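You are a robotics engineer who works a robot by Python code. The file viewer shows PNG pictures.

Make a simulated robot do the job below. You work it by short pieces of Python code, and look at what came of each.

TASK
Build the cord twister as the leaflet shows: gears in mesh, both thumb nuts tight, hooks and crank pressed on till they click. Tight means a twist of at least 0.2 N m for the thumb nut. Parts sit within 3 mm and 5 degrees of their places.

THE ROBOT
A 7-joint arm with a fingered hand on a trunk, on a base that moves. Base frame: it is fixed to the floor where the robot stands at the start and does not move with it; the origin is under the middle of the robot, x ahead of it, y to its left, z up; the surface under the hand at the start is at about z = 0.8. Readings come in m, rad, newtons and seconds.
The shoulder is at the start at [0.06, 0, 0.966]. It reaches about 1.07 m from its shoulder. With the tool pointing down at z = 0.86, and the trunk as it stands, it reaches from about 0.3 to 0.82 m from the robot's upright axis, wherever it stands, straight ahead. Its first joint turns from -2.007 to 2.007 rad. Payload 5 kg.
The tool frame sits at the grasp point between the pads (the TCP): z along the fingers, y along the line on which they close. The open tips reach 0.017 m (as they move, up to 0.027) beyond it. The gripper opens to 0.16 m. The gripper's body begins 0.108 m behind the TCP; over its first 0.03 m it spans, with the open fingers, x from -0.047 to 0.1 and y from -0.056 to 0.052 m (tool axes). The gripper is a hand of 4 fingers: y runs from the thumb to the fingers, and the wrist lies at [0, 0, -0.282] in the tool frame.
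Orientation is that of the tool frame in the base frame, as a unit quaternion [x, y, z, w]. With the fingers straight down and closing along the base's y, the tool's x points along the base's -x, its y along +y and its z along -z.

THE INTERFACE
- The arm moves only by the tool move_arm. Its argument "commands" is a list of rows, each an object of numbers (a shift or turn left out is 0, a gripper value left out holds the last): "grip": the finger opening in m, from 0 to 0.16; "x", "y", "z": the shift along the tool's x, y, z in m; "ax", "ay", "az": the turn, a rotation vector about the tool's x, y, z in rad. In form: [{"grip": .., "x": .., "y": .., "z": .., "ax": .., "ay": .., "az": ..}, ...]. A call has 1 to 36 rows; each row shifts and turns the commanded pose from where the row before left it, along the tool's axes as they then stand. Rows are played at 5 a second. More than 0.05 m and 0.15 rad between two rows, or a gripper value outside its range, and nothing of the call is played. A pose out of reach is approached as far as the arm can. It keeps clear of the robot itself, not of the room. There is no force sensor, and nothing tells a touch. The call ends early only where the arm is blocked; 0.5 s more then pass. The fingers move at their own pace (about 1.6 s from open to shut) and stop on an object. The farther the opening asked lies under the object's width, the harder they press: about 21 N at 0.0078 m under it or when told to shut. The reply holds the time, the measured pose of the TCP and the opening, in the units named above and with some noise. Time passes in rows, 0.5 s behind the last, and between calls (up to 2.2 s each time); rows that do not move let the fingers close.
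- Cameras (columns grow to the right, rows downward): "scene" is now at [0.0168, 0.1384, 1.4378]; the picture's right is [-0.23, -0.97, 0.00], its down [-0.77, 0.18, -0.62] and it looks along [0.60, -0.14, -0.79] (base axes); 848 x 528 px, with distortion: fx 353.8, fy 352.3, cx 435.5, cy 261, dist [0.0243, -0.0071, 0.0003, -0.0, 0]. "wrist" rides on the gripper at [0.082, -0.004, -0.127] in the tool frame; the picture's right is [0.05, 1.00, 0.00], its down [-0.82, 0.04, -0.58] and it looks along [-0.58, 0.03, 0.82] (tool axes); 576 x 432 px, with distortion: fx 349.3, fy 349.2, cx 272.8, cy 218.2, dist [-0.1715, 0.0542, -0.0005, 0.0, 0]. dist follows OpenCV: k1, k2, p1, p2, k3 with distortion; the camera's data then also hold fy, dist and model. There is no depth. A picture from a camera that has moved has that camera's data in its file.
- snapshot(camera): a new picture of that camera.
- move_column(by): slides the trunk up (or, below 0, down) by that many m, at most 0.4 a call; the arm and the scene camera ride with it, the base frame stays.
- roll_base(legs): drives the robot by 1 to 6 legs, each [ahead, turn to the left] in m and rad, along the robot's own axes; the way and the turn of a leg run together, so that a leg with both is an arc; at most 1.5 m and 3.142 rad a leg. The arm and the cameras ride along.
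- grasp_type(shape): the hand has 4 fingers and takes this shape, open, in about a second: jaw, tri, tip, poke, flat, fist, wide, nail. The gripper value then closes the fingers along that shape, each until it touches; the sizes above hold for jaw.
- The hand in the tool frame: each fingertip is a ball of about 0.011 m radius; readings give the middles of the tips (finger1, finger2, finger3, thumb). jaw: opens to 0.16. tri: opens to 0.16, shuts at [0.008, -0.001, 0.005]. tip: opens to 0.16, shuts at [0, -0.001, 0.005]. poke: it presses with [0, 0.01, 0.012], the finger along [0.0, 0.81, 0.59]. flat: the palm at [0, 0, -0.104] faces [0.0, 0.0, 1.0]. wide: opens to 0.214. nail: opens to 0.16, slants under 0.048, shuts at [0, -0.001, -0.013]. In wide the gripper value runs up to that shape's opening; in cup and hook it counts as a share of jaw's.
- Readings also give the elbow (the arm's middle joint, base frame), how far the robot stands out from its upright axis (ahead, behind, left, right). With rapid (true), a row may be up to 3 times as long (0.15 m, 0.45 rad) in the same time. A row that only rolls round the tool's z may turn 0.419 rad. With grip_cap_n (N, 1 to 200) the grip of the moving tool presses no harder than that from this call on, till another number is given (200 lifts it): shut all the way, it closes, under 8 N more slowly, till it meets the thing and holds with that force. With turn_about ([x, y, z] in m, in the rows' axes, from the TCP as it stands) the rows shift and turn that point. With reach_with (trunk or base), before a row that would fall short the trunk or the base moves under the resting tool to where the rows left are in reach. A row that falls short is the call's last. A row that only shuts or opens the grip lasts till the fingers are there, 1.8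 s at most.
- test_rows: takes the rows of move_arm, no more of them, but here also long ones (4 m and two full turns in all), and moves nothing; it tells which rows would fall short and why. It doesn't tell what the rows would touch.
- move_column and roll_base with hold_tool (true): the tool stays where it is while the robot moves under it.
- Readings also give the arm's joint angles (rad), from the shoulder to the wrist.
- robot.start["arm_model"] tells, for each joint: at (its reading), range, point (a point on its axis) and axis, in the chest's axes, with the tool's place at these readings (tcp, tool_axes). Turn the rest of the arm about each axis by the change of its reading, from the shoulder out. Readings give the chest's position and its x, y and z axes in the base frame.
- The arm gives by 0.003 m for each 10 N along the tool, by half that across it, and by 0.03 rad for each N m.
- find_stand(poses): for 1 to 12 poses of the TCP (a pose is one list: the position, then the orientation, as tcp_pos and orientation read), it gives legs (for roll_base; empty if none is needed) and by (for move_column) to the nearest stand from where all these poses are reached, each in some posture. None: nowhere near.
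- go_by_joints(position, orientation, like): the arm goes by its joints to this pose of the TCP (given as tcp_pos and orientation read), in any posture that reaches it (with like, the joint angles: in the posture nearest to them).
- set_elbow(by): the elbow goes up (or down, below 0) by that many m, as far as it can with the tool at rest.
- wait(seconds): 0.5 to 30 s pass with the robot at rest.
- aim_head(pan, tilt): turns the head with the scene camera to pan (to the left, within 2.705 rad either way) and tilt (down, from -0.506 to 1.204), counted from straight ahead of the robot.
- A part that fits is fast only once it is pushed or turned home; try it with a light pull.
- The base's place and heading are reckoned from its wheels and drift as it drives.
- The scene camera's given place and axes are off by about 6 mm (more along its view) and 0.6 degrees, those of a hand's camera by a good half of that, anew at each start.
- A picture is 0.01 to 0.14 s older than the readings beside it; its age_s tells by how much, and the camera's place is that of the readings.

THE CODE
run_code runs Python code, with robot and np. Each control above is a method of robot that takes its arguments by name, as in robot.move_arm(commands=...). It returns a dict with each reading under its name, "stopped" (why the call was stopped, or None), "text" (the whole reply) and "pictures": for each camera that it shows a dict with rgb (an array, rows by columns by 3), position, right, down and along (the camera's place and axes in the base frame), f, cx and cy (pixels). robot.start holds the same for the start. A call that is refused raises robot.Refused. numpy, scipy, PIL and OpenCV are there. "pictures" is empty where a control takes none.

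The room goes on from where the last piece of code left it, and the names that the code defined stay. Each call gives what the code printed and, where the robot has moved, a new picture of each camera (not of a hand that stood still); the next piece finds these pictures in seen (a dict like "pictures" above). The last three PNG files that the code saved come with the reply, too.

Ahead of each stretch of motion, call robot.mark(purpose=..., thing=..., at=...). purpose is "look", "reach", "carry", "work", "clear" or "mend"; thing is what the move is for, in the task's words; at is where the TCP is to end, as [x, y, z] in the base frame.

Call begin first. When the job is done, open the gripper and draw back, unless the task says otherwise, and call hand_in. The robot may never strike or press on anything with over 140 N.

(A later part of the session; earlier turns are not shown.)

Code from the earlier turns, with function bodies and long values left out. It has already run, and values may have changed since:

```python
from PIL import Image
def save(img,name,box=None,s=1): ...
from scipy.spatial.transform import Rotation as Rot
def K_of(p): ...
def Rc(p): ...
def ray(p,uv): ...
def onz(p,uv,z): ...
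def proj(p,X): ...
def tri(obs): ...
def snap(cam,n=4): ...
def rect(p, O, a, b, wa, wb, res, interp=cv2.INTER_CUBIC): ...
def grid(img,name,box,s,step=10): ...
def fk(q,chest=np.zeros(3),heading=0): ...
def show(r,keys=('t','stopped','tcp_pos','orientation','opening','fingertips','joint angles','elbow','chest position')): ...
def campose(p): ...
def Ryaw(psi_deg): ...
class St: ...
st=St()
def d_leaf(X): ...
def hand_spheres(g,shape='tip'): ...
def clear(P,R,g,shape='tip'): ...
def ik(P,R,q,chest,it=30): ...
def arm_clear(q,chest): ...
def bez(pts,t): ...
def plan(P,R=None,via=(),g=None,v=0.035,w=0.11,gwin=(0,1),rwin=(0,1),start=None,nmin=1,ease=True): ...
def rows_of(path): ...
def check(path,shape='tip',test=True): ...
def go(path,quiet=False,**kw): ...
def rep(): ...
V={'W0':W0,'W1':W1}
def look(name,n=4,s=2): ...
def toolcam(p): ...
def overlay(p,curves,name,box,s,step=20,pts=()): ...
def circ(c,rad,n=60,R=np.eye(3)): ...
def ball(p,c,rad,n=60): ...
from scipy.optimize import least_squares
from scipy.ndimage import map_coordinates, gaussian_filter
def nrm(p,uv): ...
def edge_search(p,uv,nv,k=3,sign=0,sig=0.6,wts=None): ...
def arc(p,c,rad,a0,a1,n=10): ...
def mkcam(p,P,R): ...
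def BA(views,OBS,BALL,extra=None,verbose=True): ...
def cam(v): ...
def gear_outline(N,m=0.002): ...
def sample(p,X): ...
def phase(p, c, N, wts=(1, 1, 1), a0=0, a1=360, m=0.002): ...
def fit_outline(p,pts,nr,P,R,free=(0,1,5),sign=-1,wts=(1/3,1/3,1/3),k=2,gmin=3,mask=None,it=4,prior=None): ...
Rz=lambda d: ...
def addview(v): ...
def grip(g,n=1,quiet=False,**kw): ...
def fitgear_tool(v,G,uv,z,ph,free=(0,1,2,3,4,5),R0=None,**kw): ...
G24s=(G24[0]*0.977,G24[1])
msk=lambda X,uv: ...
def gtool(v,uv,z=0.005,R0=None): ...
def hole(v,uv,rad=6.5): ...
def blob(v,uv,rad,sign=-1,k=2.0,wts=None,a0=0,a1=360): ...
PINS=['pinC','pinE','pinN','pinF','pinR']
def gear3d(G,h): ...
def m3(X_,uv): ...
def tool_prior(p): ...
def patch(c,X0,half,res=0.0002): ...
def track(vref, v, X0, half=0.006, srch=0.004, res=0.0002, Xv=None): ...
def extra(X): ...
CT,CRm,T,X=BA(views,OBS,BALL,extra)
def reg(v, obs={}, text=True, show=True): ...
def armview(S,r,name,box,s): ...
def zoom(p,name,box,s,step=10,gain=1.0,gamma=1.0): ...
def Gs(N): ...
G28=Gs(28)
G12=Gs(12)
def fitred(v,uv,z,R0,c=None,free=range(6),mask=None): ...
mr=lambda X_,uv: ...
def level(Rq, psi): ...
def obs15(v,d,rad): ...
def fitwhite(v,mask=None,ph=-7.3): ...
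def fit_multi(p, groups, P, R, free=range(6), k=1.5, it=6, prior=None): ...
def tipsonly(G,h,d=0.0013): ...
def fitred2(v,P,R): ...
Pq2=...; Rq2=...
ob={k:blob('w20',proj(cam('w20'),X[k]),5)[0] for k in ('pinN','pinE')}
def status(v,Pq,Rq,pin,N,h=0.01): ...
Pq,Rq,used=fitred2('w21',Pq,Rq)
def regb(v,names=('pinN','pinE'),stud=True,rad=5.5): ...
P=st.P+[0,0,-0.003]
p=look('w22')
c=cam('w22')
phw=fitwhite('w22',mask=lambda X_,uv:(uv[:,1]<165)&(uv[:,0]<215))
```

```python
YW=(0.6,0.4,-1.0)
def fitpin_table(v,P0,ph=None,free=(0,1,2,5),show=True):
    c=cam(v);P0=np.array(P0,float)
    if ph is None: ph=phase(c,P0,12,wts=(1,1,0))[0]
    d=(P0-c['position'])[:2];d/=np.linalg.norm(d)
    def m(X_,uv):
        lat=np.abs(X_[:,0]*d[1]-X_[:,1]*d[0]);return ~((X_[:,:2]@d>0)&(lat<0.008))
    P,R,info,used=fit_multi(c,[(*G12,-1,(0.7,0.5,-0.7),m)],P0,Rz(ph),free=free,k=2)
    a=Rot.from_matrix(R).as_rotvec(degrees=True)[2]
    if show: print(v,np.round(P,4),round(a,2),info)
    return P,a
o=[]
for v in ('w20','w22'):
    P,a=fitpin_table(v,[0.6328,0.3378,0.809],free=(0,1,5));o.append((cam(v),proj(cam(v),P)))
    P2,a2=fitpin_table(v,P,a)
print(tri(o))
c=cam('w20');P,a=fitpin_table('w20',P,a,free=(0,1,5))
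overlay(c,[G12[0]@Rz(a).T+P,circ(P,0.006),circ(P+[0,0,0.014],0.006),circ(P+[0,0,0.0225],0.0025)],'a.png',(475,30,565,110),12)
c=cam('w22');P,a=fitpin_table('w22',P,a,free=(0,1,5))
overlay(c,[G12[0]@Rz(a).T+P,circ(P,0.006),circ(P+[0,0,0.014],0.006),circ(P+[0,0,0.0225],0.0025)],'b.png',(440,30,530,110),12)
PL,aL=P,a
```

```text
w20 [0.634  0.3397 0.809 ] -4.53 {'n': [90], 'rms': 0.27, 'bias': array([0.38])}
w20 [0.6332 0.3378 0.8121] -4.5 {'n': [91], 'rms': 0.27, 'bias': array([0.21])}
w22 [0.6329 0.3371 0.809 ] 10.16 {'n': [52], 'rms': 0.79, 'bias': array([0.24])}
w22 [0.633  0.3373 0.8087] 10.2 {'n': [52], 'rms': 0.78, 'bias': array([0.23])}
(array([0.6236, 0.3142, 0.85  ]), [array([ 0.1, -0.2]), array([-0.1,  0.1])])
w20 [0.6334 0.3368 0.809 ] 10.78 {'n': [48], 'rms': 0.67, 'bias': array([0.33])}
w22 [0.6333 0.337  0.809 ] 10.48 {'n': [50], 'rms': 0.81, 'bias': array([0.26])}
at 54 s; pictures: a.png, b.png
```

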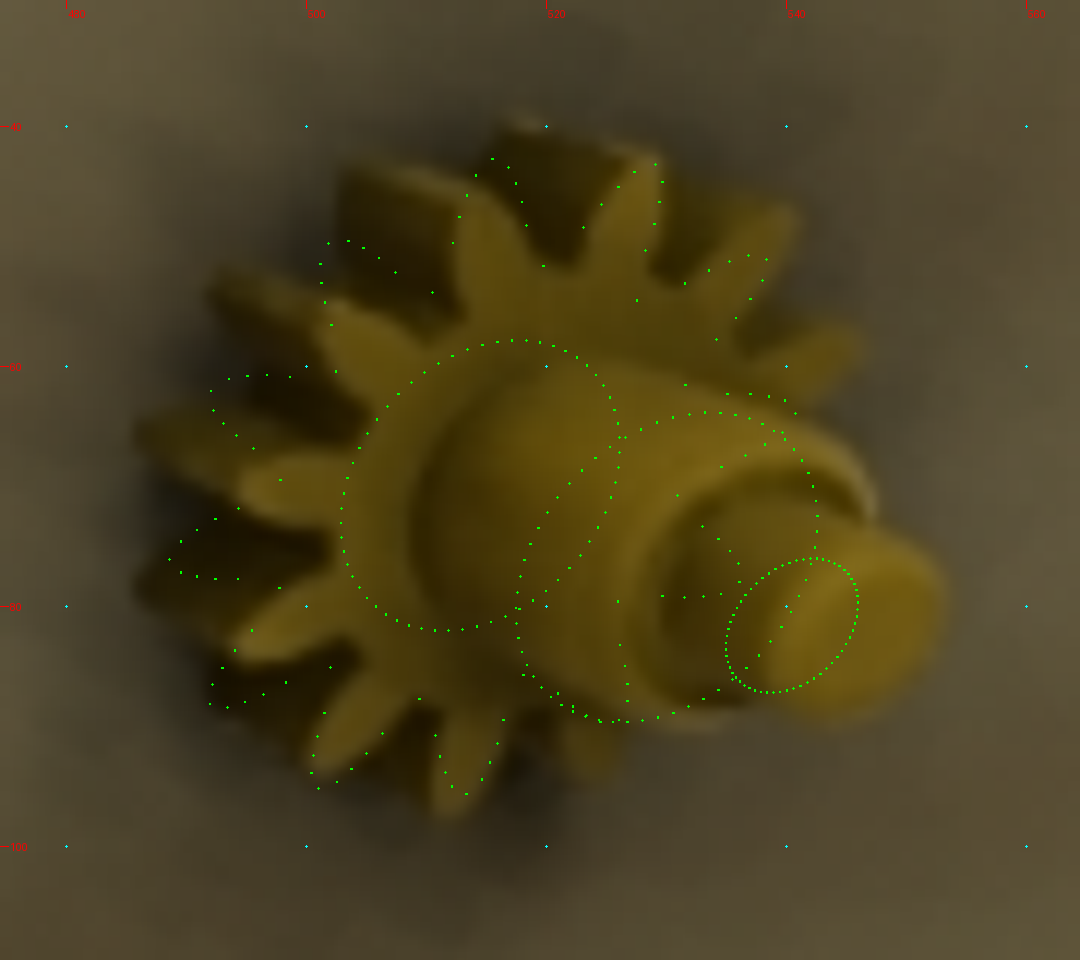

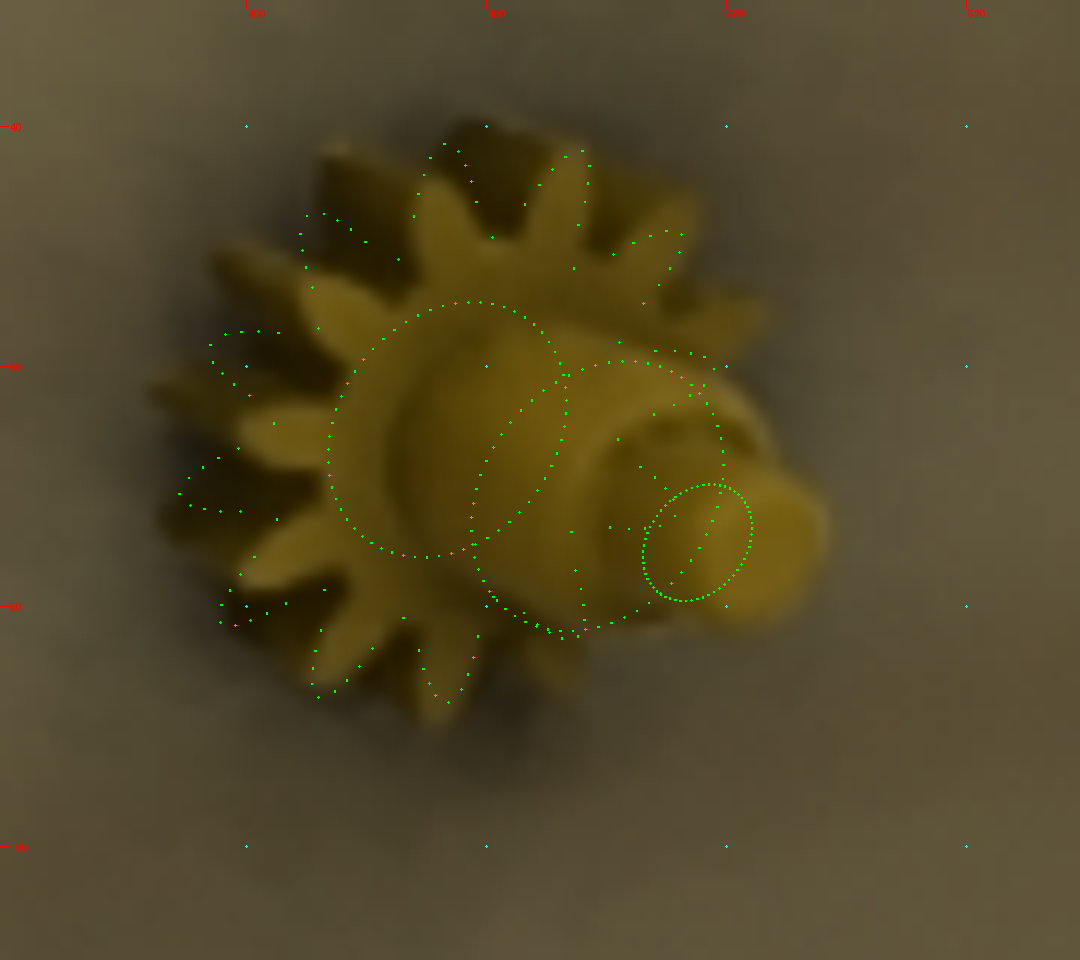

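```python
def fitpin_best(c,P0,R0=np.eye(3),free=(0,1,5),rng=0.0025,vis=None,phs=range(0,30,5)):
    # coarse search on brightness at teeth against gaps, then the edge fit
    P0=np.array(P0,float);d=(P0-c['position'])[:2];d/=np.linalg.norm(d)
    def m(X_,uv):
        lat=np.abs(X_[:,0]*d[1]-X_[:,1]*d[0]);ok=~((X_[:,:2]@d>0)&(lat<0.008))
        return ok if vis is None else ok&vis(X_,uv)
    img=gaussian_filter(c['rgb'].astype(float)@np.array([0.7,0.5,-0.7]),0.7);best=(-1e9,)
    for ph in np.arange(0,30,2.):
        R=R0@Rz(ph);Q=G12[0]@R.T;Nn=G12[1]@R.T;ok=m(Q,proj(c,Q+P0));Q=Q[ok];Nn=Nn[ok]
        a=proj(c,Q+P0-Nn*0.0005);b=proj(c,Q+P0+Nn*0.0005);u0=proj(c,P0)
        for dx in np.arange(-rng,rng+1e-6,0.0005):
            for dy in np.arange(-rng,rng+1e-6,0.0005):
                s=proj(c,P0+[dx,dy,0])-u0
                sc=np.clip(map_coordinates(img,(a+s).T[::-1],order=1)-map_coordinates(img,(b+s).T[::-1],order=1),-15,15).mean()
                if sc>best[0]: best=(sc,P0+[dx,dy,0],R)
    P,R,info,used=fit_multi(c,[(*G12,-1,(0.7,0.5,-0.7),m)],best[1],best[2],free=free,k=1.5)
    print('pinion',np.round(P,4),np.round(Rot.from_matrix(R).as_rotvec(degrees=True),2),info,round(best[0],1));return P,R
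PL,RL=fitpin_best(cam('w22'),[0.634,0.3397,0.809])
robot.mark(purpose='reach',thing='yellow pinion',at=[0.634,0.340,0.826])
path=plan([PL[0],PL[1]+0.0008,0.856],Ryaw(-9),via=[(0.64,0.33,0.89)],v=0.03,g=0.028);check(path,test=False)
go(path);p=look('w23',s=0);addview('w23');c=cam('w23');print('pose-cmd',(T['w23'][0]-st.P)*1e3,st.r['fingertips'])
PL,RL=fitpin_best(c,PL);P2,R2=fitpin_best(c,PL,free=(0,1,2,5),rng=0.0005)
overlay(c,[G12[0]@RL.T+PL,circ(PL,0.006),circ(PL+[0,0,0.014],0.006),circ(PL+[0,0,0.0225],0.0025)],'a.png',(200,110,330,220),9)
```

```text
pinion [0.634  0.3399 0.809 ] [ 0.    0.   25.48] {'n': [91], 'rms': 0.21, 'bias': array([0.33])} 14.3
rows 7 min clear leaf,wall,arm,-ikerr [ 0.0469  0.061   0.0848 -0.    ] q end [-0.44  0.88  0.15  1.31 -0.45  1.13 -1.1 ] q7 range [-1.29 -1.1 ]
t 56.3 cmd [0.634  0.3407 0.856 ] err mm [-1.   0.6 -0.4] rot err [-0.0002 -0.002  -0.0031] open 0.0272 q [-0.443, 0.885, 0.154, 1.304, -0.45, 1.126, -1.093] chest [0.0, 0.0001, 1.1148]
pose-cmd [-0.4242  0.9078 -0.2474] [[0.0303, 0.1227, -0.0129], [-0.0003, 0.0241, 0.0054], [-0.0296, 0.1186, -0.0105], [0.0003, -0.0257, 0.004]]
pinion [0.6343 0.3394 0.809 ] [ 0.    0.   25.49] {'n': [87], 'rms': 0.27, 'bias': array([0.25])} 11.2
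pinion [0.6329 0.3396 0.8118] [ 0.   0.  25.5] {'n': [87], 'rms': 0.26, 'bias': array([0.11])} 11.4
at 56 s; pictures: scene, wrist, a.png
```

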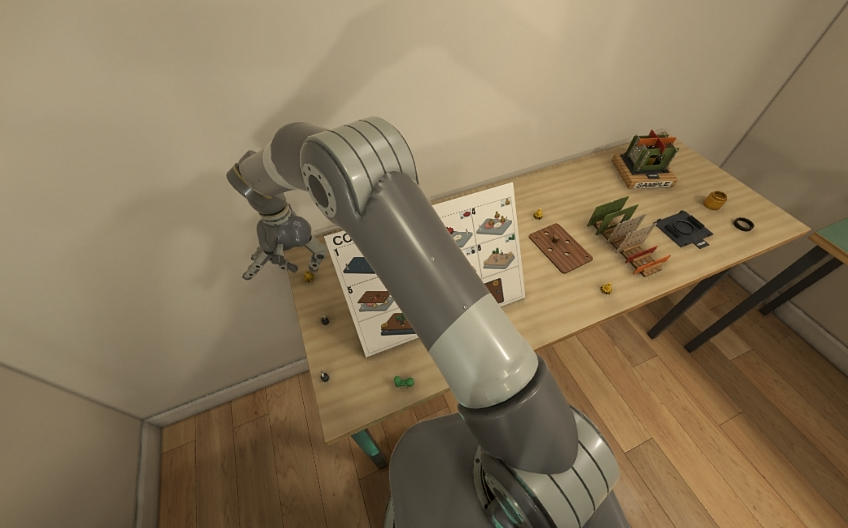

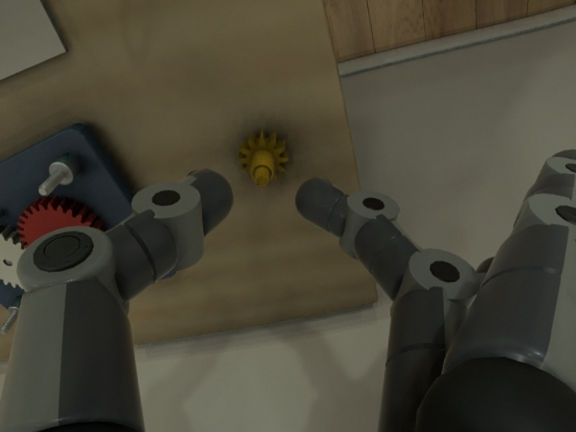

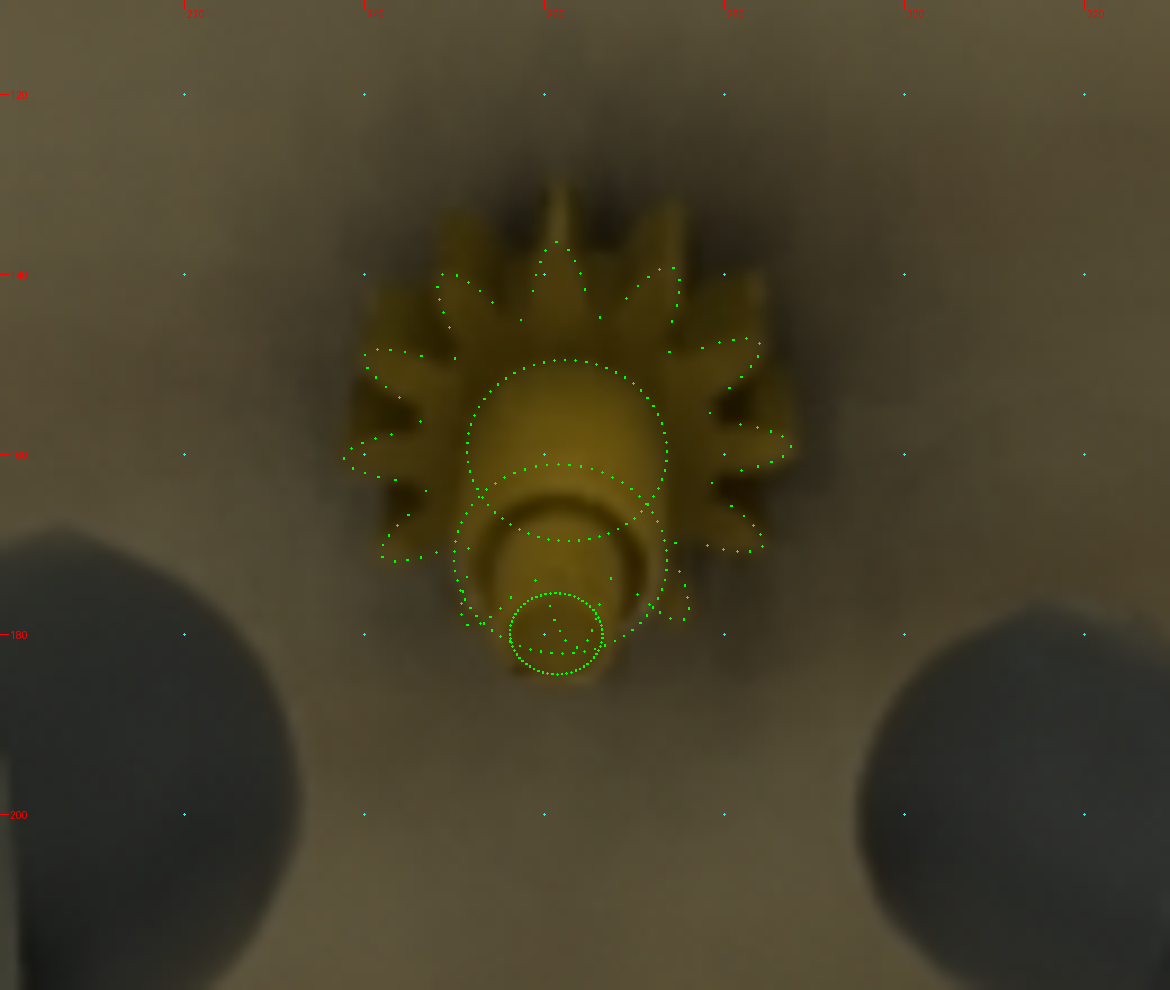

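```python
def Gs(N,d=0.00055):
    g=gear_outline(N);rad=np.hypot(g[0][:,0],g[0][:,1]);return g[0]*((rad-d)/rad)[:,None],g[1]
G12=Gs(12,0.00037)
def to_tool(v,Pw,want):
    # command that brings the world point (as seen in view v) to the given place in the tool frame
    P,R=T[v];return V[v]['cmd'][0]+(np.array(Pw)-R@np.array(want)-P)
def fitpin_hand(v,P,R,first=False):
    c=toolcam(V[v]);near=lambda X_,uv:X_[:,0]>0.0025
    if first: P,R=fitpin_best(c,P,free=(0,1,5),vis=near,rng=0.002)
    st_=(circ([0,0,-0.0218],0.003,24),circ([0,0,0],1,24),-1,YW,lambda X_,uv:np.ones(len(uv),bool)&(uv[:,1]>uv[:,1].mean()+1.5))
    gr=[(*G12,-1,(0.7,0.5,-0.7),lambda X_,uv:(X_[:,0]>0.0045)),(*tipsonly(G12,0.010),-1,YW,lambda X_,uv:X_[:,0]>0.0065),st_]
    z0=P[2]
    P,R,info,used=fit_multi(c,gr,P,R,prior=lambda P2,R2:[(P2[2]-z0)/0.002])
    print(v,np.round(P*1e3,2),np.round(Rot.from_matrix(R).as_rotvec(degrees=True),2),info,'bottom',np.round((P+R[:,2]*0.01)*1e3,2))
    overlay(c,[used@R.T+P,circ(P,0.006,40,R),circ(P-R[:,2]*0.0225,0.0022,24,R)],'h_'+v+'.png',(210,130,315,230),9)
    return P,R
Pt=to_tool('w23',PL,[-0.0002,-0.0008,0.0175]);print(Pt)
go(plan(Pt,v=0.012,g=0.022)+[(Pt,st.R,0.002)],grip_cap_n=10);print(st.r['fingertips'])
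p=look('w24',s=0);Pq,Rq=fitpin_hand('w24',[0,-0.001,0.0175],np.eye(3),True)
robot.mark(purpose='carry',thing='yellow pinion',at=[0.708,0.182,0.84])
go(plan(Pt+[0,0,0.03],v=0.012));print(st.r['fingertips'])
p=look('w25',s=0);Pq,Rq=fitpin_hand('w25',Pq,Rq)
```

```text
[0.6346 0.3393 0.8267]
t 58.8 cmd [0.6346 0.3393 0.8267] err mm [ 0.4  0.2 -0. ] rot err [ 0.004  -0.0003 -0.0011] open 0.0065 q [-0.438, 0.927, 0.154, 1.309, -0.442, 1.072, -1.075] chest [0.0, 0.0001, 1.1148]
[[0.0306, 0.1106, -0.004], [0.0005, 0.0156, 0.0075], [-0.0302, 0.1108, -0.0034], [0.0003, -0.0152, 0.0041]]
pinion [ 0.0021 -0.0006  0.0175] [ 0.    0.   24.76] {'n': [27], 'rms': 0.5, 'bias': array([0.35])} 5.8
w24 [ 1.51 -0.46 16.89] [-0.06 -9.75 24.27] {'n': [22, 14, 5], 'rms': 0.45, 'bias': array([0.36, 0.26, 0.31])} bottom [-0.14 -0.81 26.75]
t 60.0 cmd [0.6346 0.3393 0.8567] err mm [ 0.9  0.4 -0.8] rot err [ 0.004  -0.0003 -0.0011] open 0.0063 q [-0.436, 0.885, 0.157, 1.304, -0.452, 1.126, -1.098] chest [0.0, 0.0001, 1.1148]
[[0.0298, 0.0963, 0.004], [0.0005, 0.0156, 0.0075], [-0.0304, 0.0985, 0.0031], [0.0003, -0.0152, 0.0041]]
w25 [ 1.81 -0.58 16.46] [  1.9  -10.48  25.61] {'n': [16, 14, 6], 'rms': 0.5, 'bias': array([0.29, 0.26, 0.31])} bottom [ 0.12 -1.3  26.29]
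at 60 s; pictures: scene, wrist, h_w24.png, h_w25.png
```

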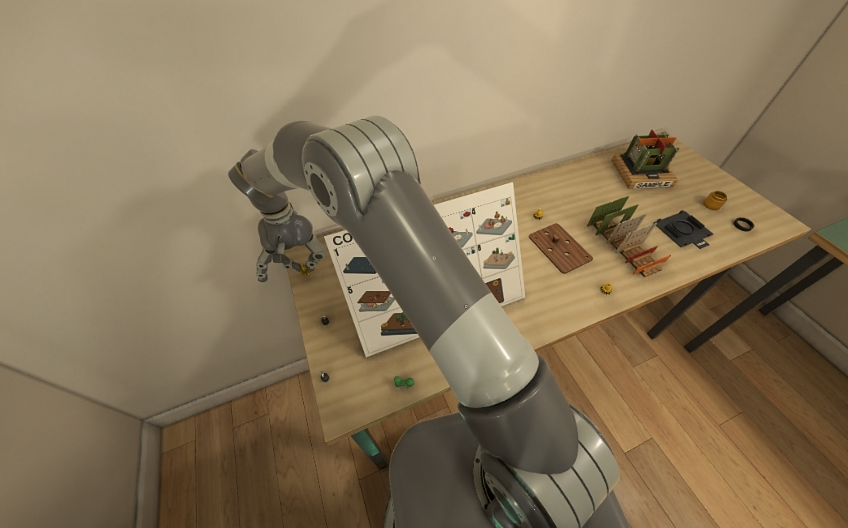

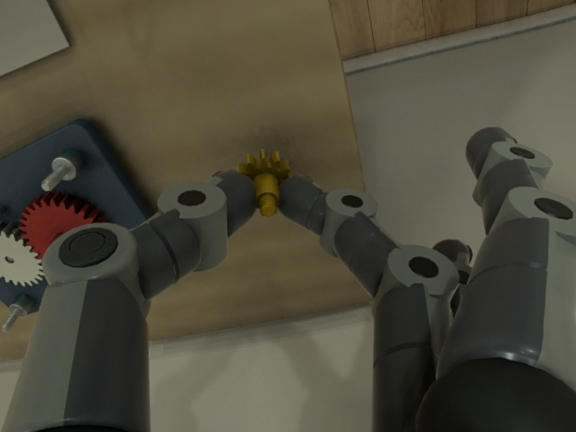

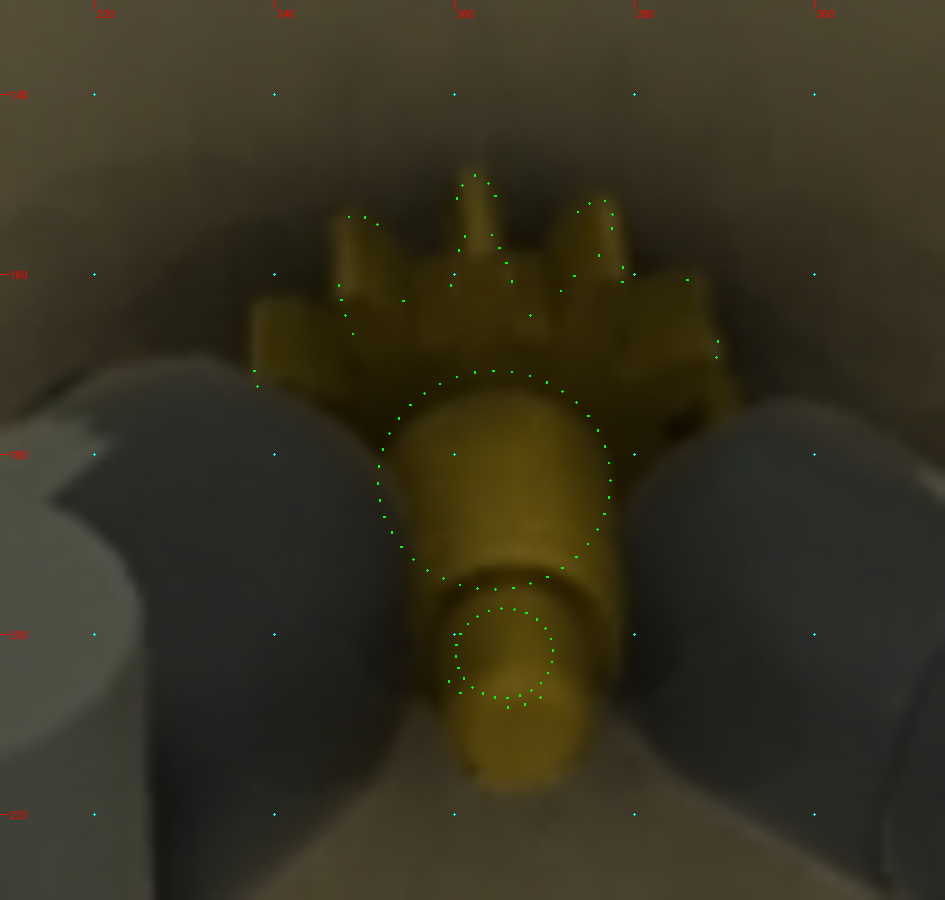

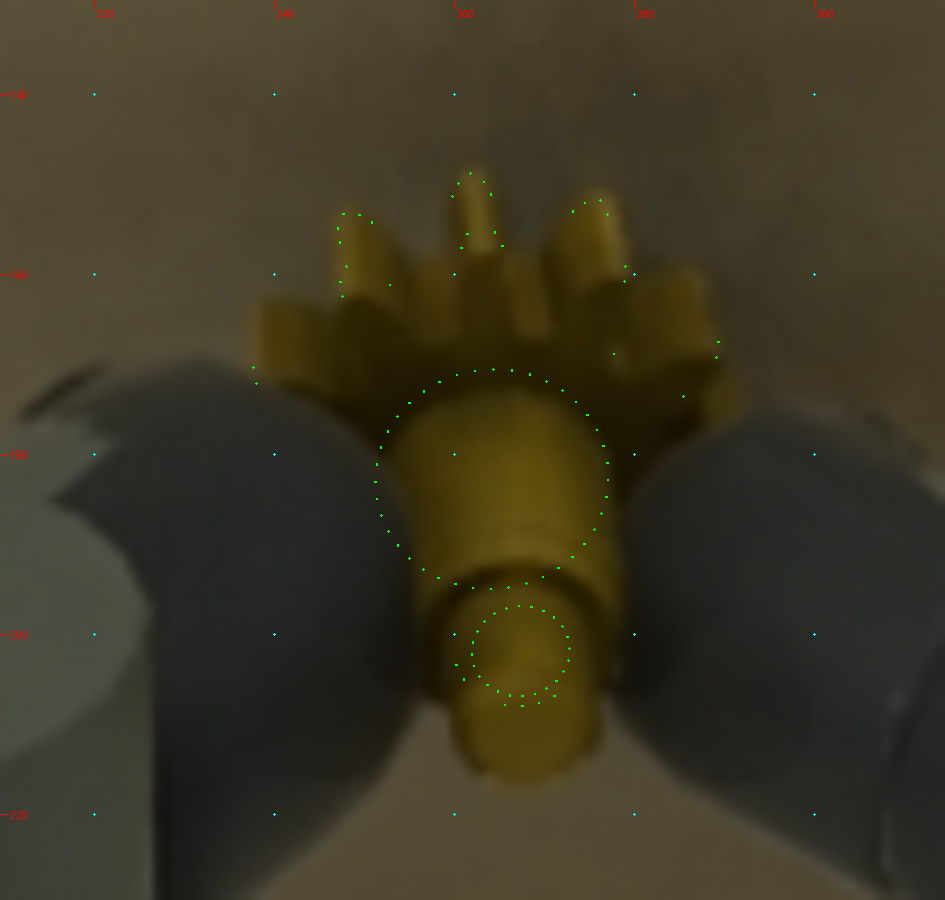

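```python
def ratio_img(p):
    a=gaussian_filter(p['rgb'].astype(float),(0.4,0.4,0));s=(a[...,0]*0.55+a[...,1]*0.45-a[...,2])/(a[...,0]*0.55+a[...,1]*0.45+6)
    q=dict(p);q['rgb']=np.repeat(np.clip(s*255,0,255)[...,None],3,-1);return q
ims=[grid(ratio_img(V[v])['rgb'].astype(np.uint8),None,(220,120,310,225),7) for v in ('w23','w25')]
def side(ims,name):
    W=sum(i.width for i in ims);H=max(i.height for i in ims);o=Image.new('RGB',(W,H));x=0
    for i in ims: o.paste(i,(x,0));x+=i.width
    o.save(name)
side(ims,'a.png')
side([zoom(V[v],None,(220,120,310,225),7,gamma=0.7) for v in ('w23','w25')],'b.png')
```

```text
at 60 s; pictures: a.png, b.png
```

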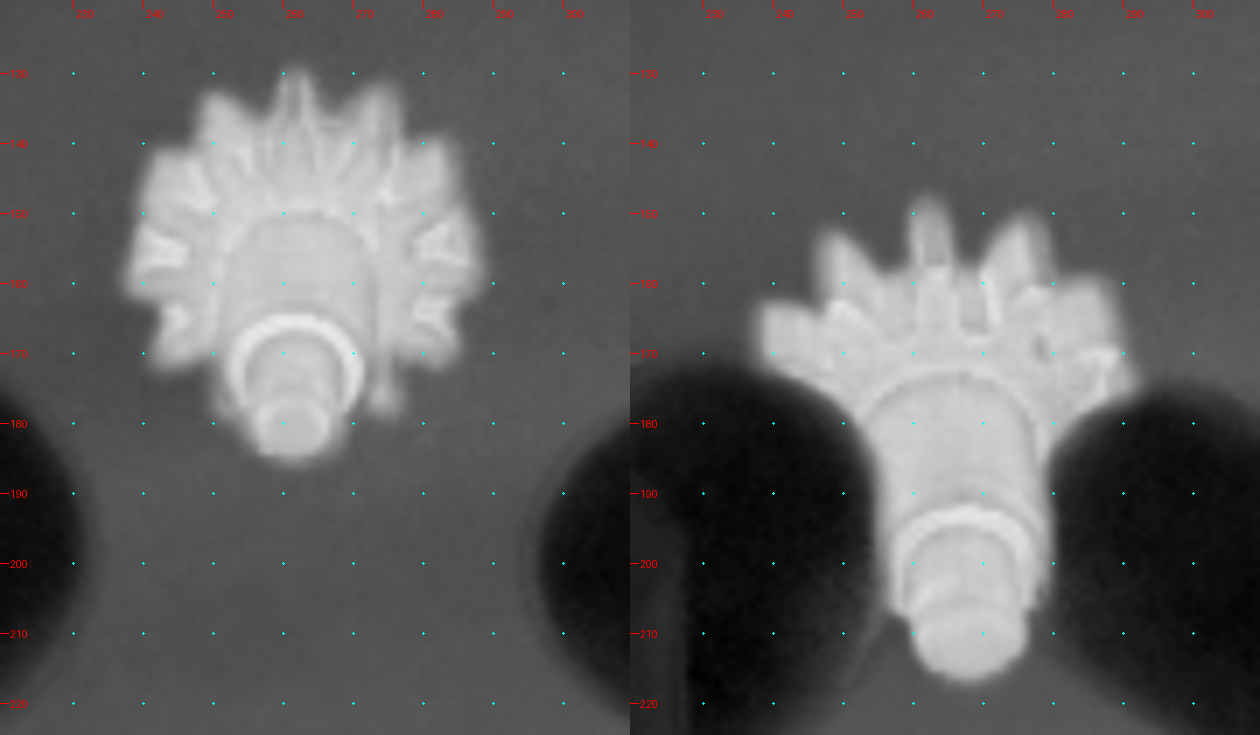

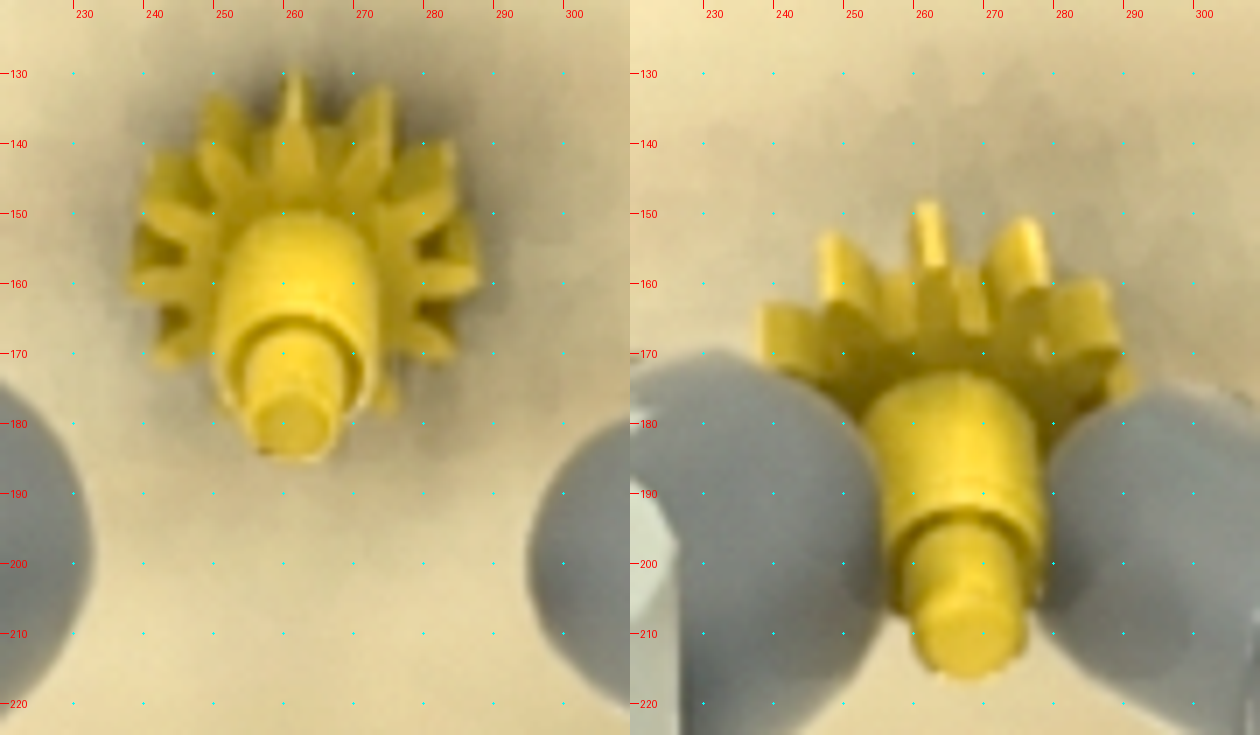

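```python
def arcpts(r_,z,a0,a1,n):
    a=np.radians(np.linspace(a0,a1,n));nr=np.c_[np.cos(a),np.sin(a),0*a];return nr*r_+[0,0,z],nr
ONE=(1/3,1/3,1/3)
def pin_groups(R):
    # arcs are laid towards (+x) or away from the camera, whatever the teeth's turn
    a=-np.degrees(np.arctan2(R[1,0],R[0,0]));T_=lambda X_,uv:np.ones(len(uv),bool)
    return [(*tipsonly(G12,0.010,0.0018),-1,ONE,lambda X_,uv:X_[:,0]>0.0068+(R[0,2]*0.01)),
            (*arcpts(0.0049,-0.015,a-60,a+60,14),-1,ONE,T_),
            (*arcpts(0.0033,-0.0218,a+110,a+250,14),-1,ONE,T_),
            (*arcpts(0.006,0.0,a-40,a+40,10),1,ONE,T_)]
def resid_groups(c,groups,P,R,k=2.5):
    out=[]
    for pts,nr,sign,wts,mask in groups:
        Xw=pts@R.T+P;uv=proj(c,Xw);u2=proj(c,(pts+1e-4*nr)@R.T+P)
        tg=proj(c,(pts+1e-4*np.cross([0,0,1],nr))@R.T+P)-uv;tg/=np.linalg.norm(tg,axis=1,keepdims=True)
        nv=np.c_[tg[:,1],-tg[:,0]];nv*=np.sign(((u2-uv)*nv).sum(1))[:,None]
        e,g,s=edge_search(c,uv,nv,k,sign,wts=wts);ok=(g>1.5)&mask(Xw-P,uv);out.append((pts[ok],e[ok],nv[ok],s[ok]))
    return out
P,R=T['w23'];P23=R.T@(PL-P);R23=R.T@RL@np.diag([1,-1,-1.]);print(P23,Rot.from_matrix(R23).as_rotvec(degrees=True))
c=toolcam(ratio_img(V['w23']))
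o=resid_groups(c,pin_groups(R23),P23,R23);BIAS=[np.median(x[3]) for x in o];print([(len(x[3]),np.round(np.median(x[3]),2),np.round(np.std(x[3]),2)) for x in o])
def fitpin_hand(v,P,R,zsig=0.001,search=False,z0=None):
    c=toolcam(ratio_img(V[v]));P=np.array(P,float);z0=P[2] if z0 is None else z0
    if search:
        best=(-1e9,);img=gaussian_filter(c['rgb'][...,0],0.7)
        for ph in np.arange(0,30,2.):
            R_=R@Rz(ph);pts,nr,_,_,m=pin_groups(R_)[0];Q=pts@R_.T;ok=m(Q,None);Q=Q[ok];Nn=(nr@R_.T)[ok]
            a=proj(c,Q+P-Nn*0.0007);b=proj(c,Q+P+Nn*0.0007)
            for du in np.arange(-5,5.1,1):
                for dv in np.arange(-4,4.1,1):
                    s=np.array([du,dv]);sc=(map_coordinates(img,(a+s).T[::-1],order=1)-map_coordinates(img,(b+s).T[::-1],order=1)).mean()
                    if sc>best[0]: best=(sc,s,R_)
        R=best[2];P=onz(c,proj(c,P)+best[1],P[2])
    for k in (4,3,2,1.5,1.5):
        D=resid_groups(c,pin_groups(R),P,R,k)
        def ap(x): return P+x[:3],Rot.from_rotvec(x[3:]).as_matrix()@R
        def f(x):
            P2,R2=ap(x);return np.concatenate([((proj(c,a@R2.T+P2)-e)*nv).sum(1)+b for (a,e,nv,s),b in zip(D,BIAS)]+[[(P2[2]-z0)/zsig]])
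        so=least_squares(f,np.zeros(6),loss='soft_l1',f_scale=0.3,x_scale=[.001]*3+[.02]*3);P,R=ap(so.x)
    used=np.concatenate([d[0] for d in D])
    print(v,np.round(P*1e3,2),'axis deg',np.round(np.degrees(R[:2,2]),1),'yaw',round(np.degrees(np.arctan2(R[1,0],R[0,0])),1),[len(d[0]) for d in D],'rms',round(np.sqrt(np.mean(so.fun**2)),2),'bottom',np.round((P+R[:,2]*0.01)*1e3,2))
    q=toolcam(V[v]);q['rgb']=np.clip(q['rgb']*1.8,0,255).astype(np.uint8)
    overlay(q,[used@R.T+P,G12[0][(G12[0]@R.T)[:,0]>0.004]@R.T+P],'h_'+v+'.png',(215,130,315,230),8)
    return P,R
Pq,Rq=fitpin_hand('w24',[0,-0.0005,0.0175],np.eye(3),search=True)
Pq,Rq=fitpin_hand('w25',Pq,Rq)
```

```text
[-0.001  -0.002   0.0468] [  0.0476   0.0426 145.3861]
[(19, np.float64(0.3), np.float64(0.68)), (14, np.float64(-0.3), np.float64(0.13)), (14, np.float64(-0.25), np.float64(0.4)), (10, np.float64(0.0), np.float64(0.14))]
w24 [ 0.7  -0.57 17.28] axis deg [ 0.6 -4.8] yaw 25.0 [17, 13, 14, 10] rms 0.43 bottom [ 0.8  -1.41 27.25]
w25 [ 0.82 -0.47 17.05] axis deg [-0.2 -5.1] yaw 24.8 [18, 14, 14, 10] rms 0.37 bottom [ 0.79 -1.36 27.01]
at 60 s; pictures: h_w24.png, h_w25.png
```

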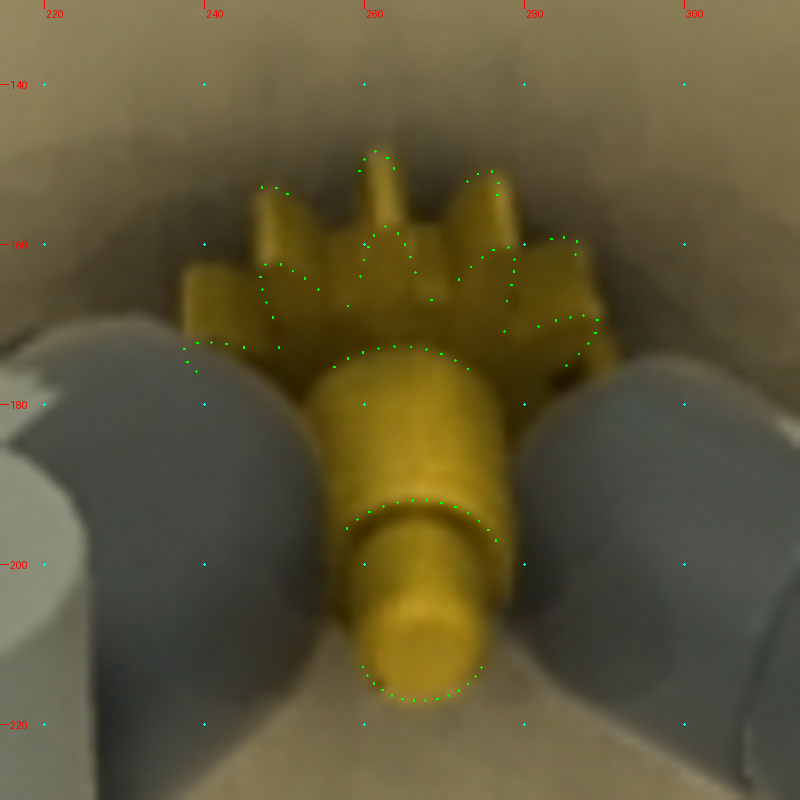

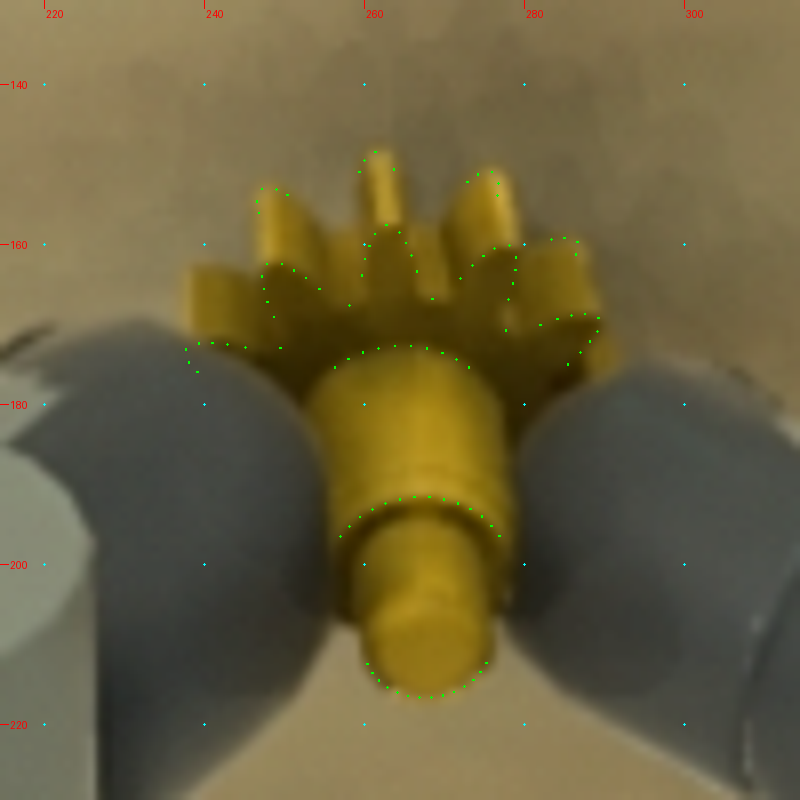

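```python
def want_psi(Rq,pin,N,psi0):
    to=np.degrees(np.arctan2(*(X[pin]-X['pinC'])[1::-1]));gap=(phw+7.5-to+7.5)%15-7.5;want=to+180-gap*24/N
    t=level(Rq,psi0)@Rq[:,0];hd=np.degrees(np.arctan2(t[1],t[0]));pitch=360/N
    return psi0+(want-hd+pitch/2)%pitch-pitch/2
psi=want_psi(Rq,'pinF',12,5);Rt=level(Rq,psi);b=Pq+Rq[:,2]*0.01
Pt=X['pinF']+[0,0,0.012]-Rt@b;print(psi,Pt)
path=plan(Pt,Rt,via=[(0.645,0.32,0.90),(0.705,0.19,0.905)],v=0.025);check(path,test=False)
go(path);p=look('w26');Pq,Rq=fitpin_hand('w26',Pq,Rq)
regb('w26',('pinN',));d,e,ax=status('w26',Pq,Rq,'pinF',12)
c=cam('w26');overlay(c,[circ(X[k],0.003,20) for k in PINS]+[circ(X[k],0.002,20) for k in ('studN','studF')],'a.png',(100,0,400,240),4)
```

```text
8.378344649253364 [0.7088 0.1813 0.8581]
rows 11 min clear leaf,wall,arm,-ikerr [ 0.0519  0.05    0.0891 -0.    ] q end [-0.08  0.9   0.26  1.28 -0.45  1.14 -1.71] q7 range [-1.71 -1.13]
t 62.5 cmd [0.7088 0.1813 0.8581] err mm [ 0.4 -0.9 -0.9] rot err [-0.0036  0.0037  0.0023] open 0.0063 q [-0.08, 0.909, 0.262, 1.278, -0.454, 1.141, -1.705] chest [0.0003, -0.0, 1.1148]
w26 [ 1.3  -0.54 16.96] axis deg [ 1.3 -5.6] yaw 25.8 [15, 13, 14, 4] rms 0.34 bottom [ 1.53 -1.52 26.91]
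reg ['pinN'] shift mm [ 0.3   0.38  0.05  0.06 -0.04 -0.08] res [0. 0.] pose-cmd [ 0.39  0.63 -0.52]
pin-bottom mm [  0.4   -0.27 -11.58] axis [-0.0275 -0.015  -0.9995] gap off 0.62 turn needed 0.76
at 63 s; pictures: scene, wrist, w26.png, h_w26.png, a.png
```

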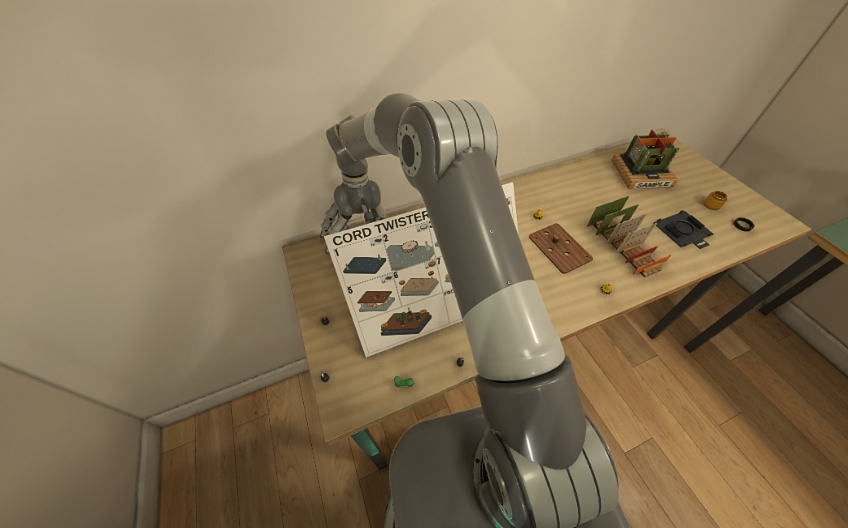

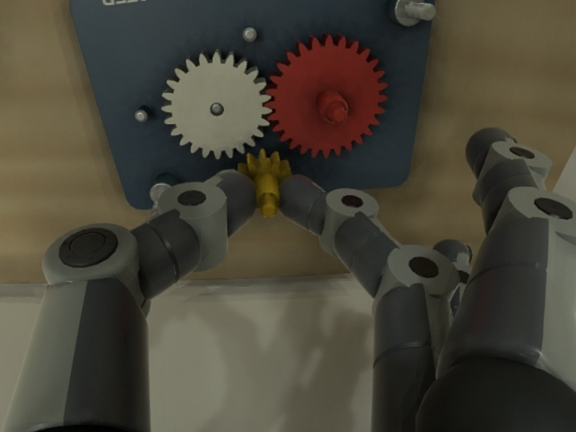

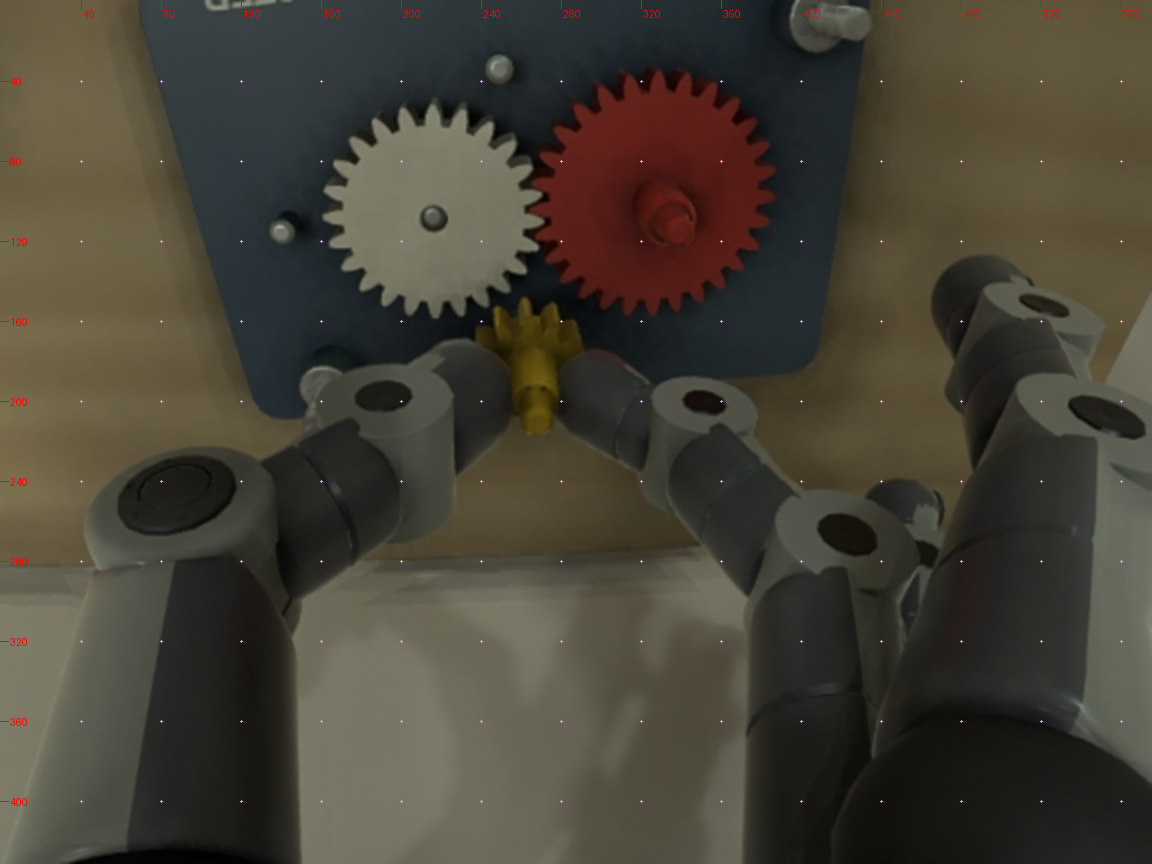

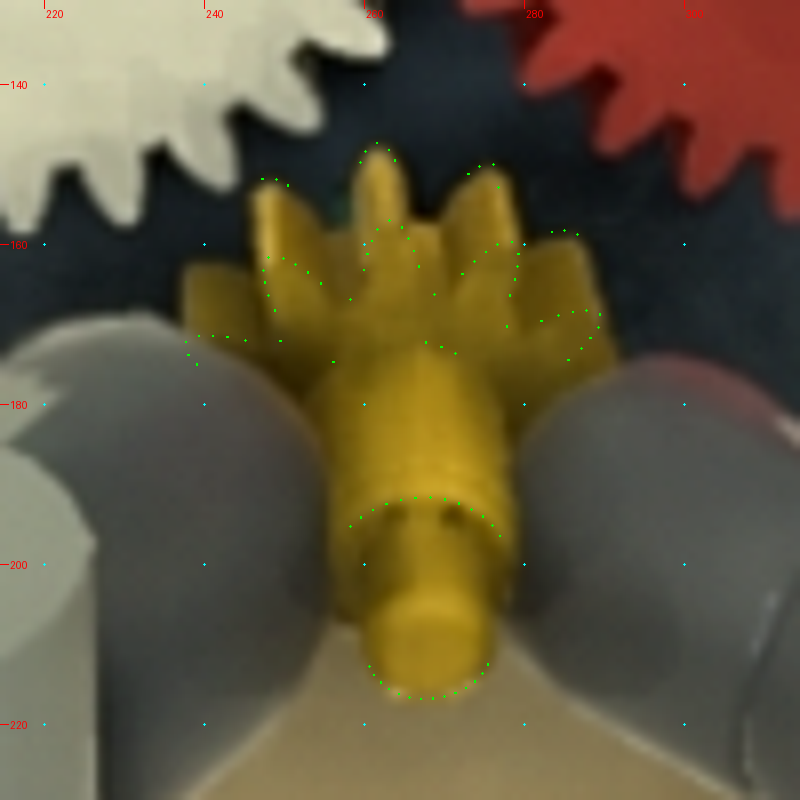

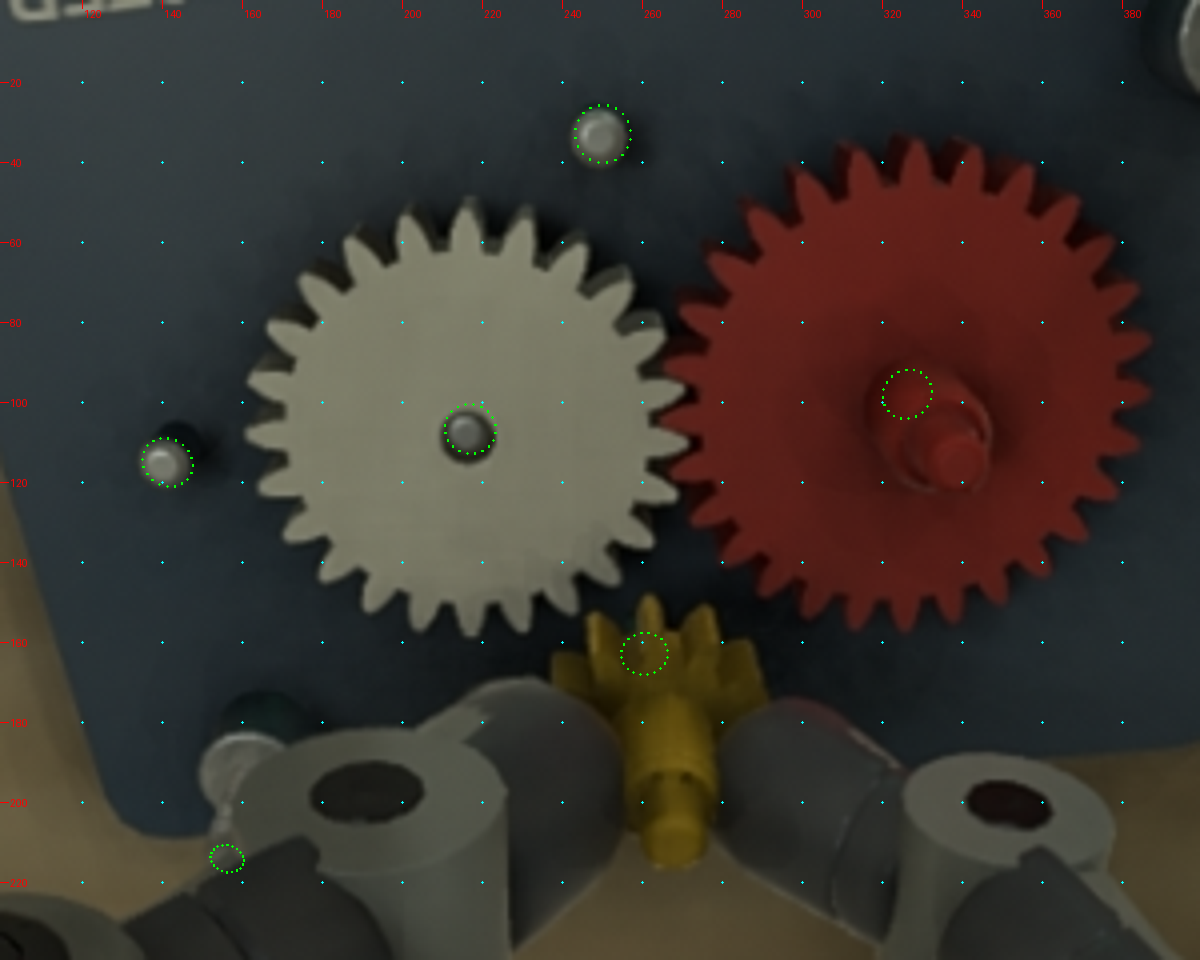

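```python
Pq,Rq=fitpin_hand('w25',Pq,Rq,z0=0.0173)
X['wc']=np.array([0.6818,0.15665,0.8218]);X['rc']=np.array([0.6688,0.2073,0.8218]);phr=-75.63
def regg(v,pins=(),wmask=None,rmask=None,extra={},rad=5.5,red=True,white=True):
    global phw,phr
    reg(v,show=False);ob=dict(extra)
    c=cam(v)
    if white:
        P,R,info=fit_outline(c,*G24s,X['wc'],Rz(phw),free=(0,1,5),k=2,mask=wmask);phw=Rot.from_matrix(R).as_rotvec(degrees=True)[2];ob['wc']=proj(c,P);print('white',round(phw,2),info)
    if red:
        P,R,info=fit_outline(c,*G28,X['rc'],Rz(phr),free=(0,1,5),k=2,wts=(1,-1,0),gmin=2,mask=rmask);phr=Rot.from_matrix(R).as_rotvec(degrees=True)[2];ob['rc']=proj(c,P);print('red',round(phr,2),info)
    for k in pins: ob[k]=blob(v,proj(c,X[k]),rad)[0]
    return reg(v,ob)
regg('w26',extra=dict(pinN=(249.2,33.6),pinE=(141,115.2)));d,e,ax=status('w26',Pq,Rq,'pinF',12)
```

```text
w25 [ 0.81 -0.48 17.07] axis deg [-0.2 -5.2] yaw 24.9 [18, 14, 14, 10] rms 0.37 bottom [ 0.78 -1.38 27.03]
white -7.33 {'n': 240, 'rms': 0.15, 'bias': np.float64(0.39)}
red -75.79 {'n': 280, 'rms': 0.2, 'bias': np.float64(0.4)}
reg ['pinN', 'pinE', 'wc', 'rc'] shift mm [-0.09  0.7   0.31 -0.31 -0.07  0.66] res [ 0.3  0.1 -0.1  0.3 -0.2 -0.1  0.  -0.4] pose-cmd [ 0.    0.95 -0.25]
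pin-bottom mm [  0.07  -0.84 -11.73] axis [-0.0029 -0.0044 -1.    ] gap off 0.48 turn needed 0.18
at 63 s; pictures: h_w25.png
```

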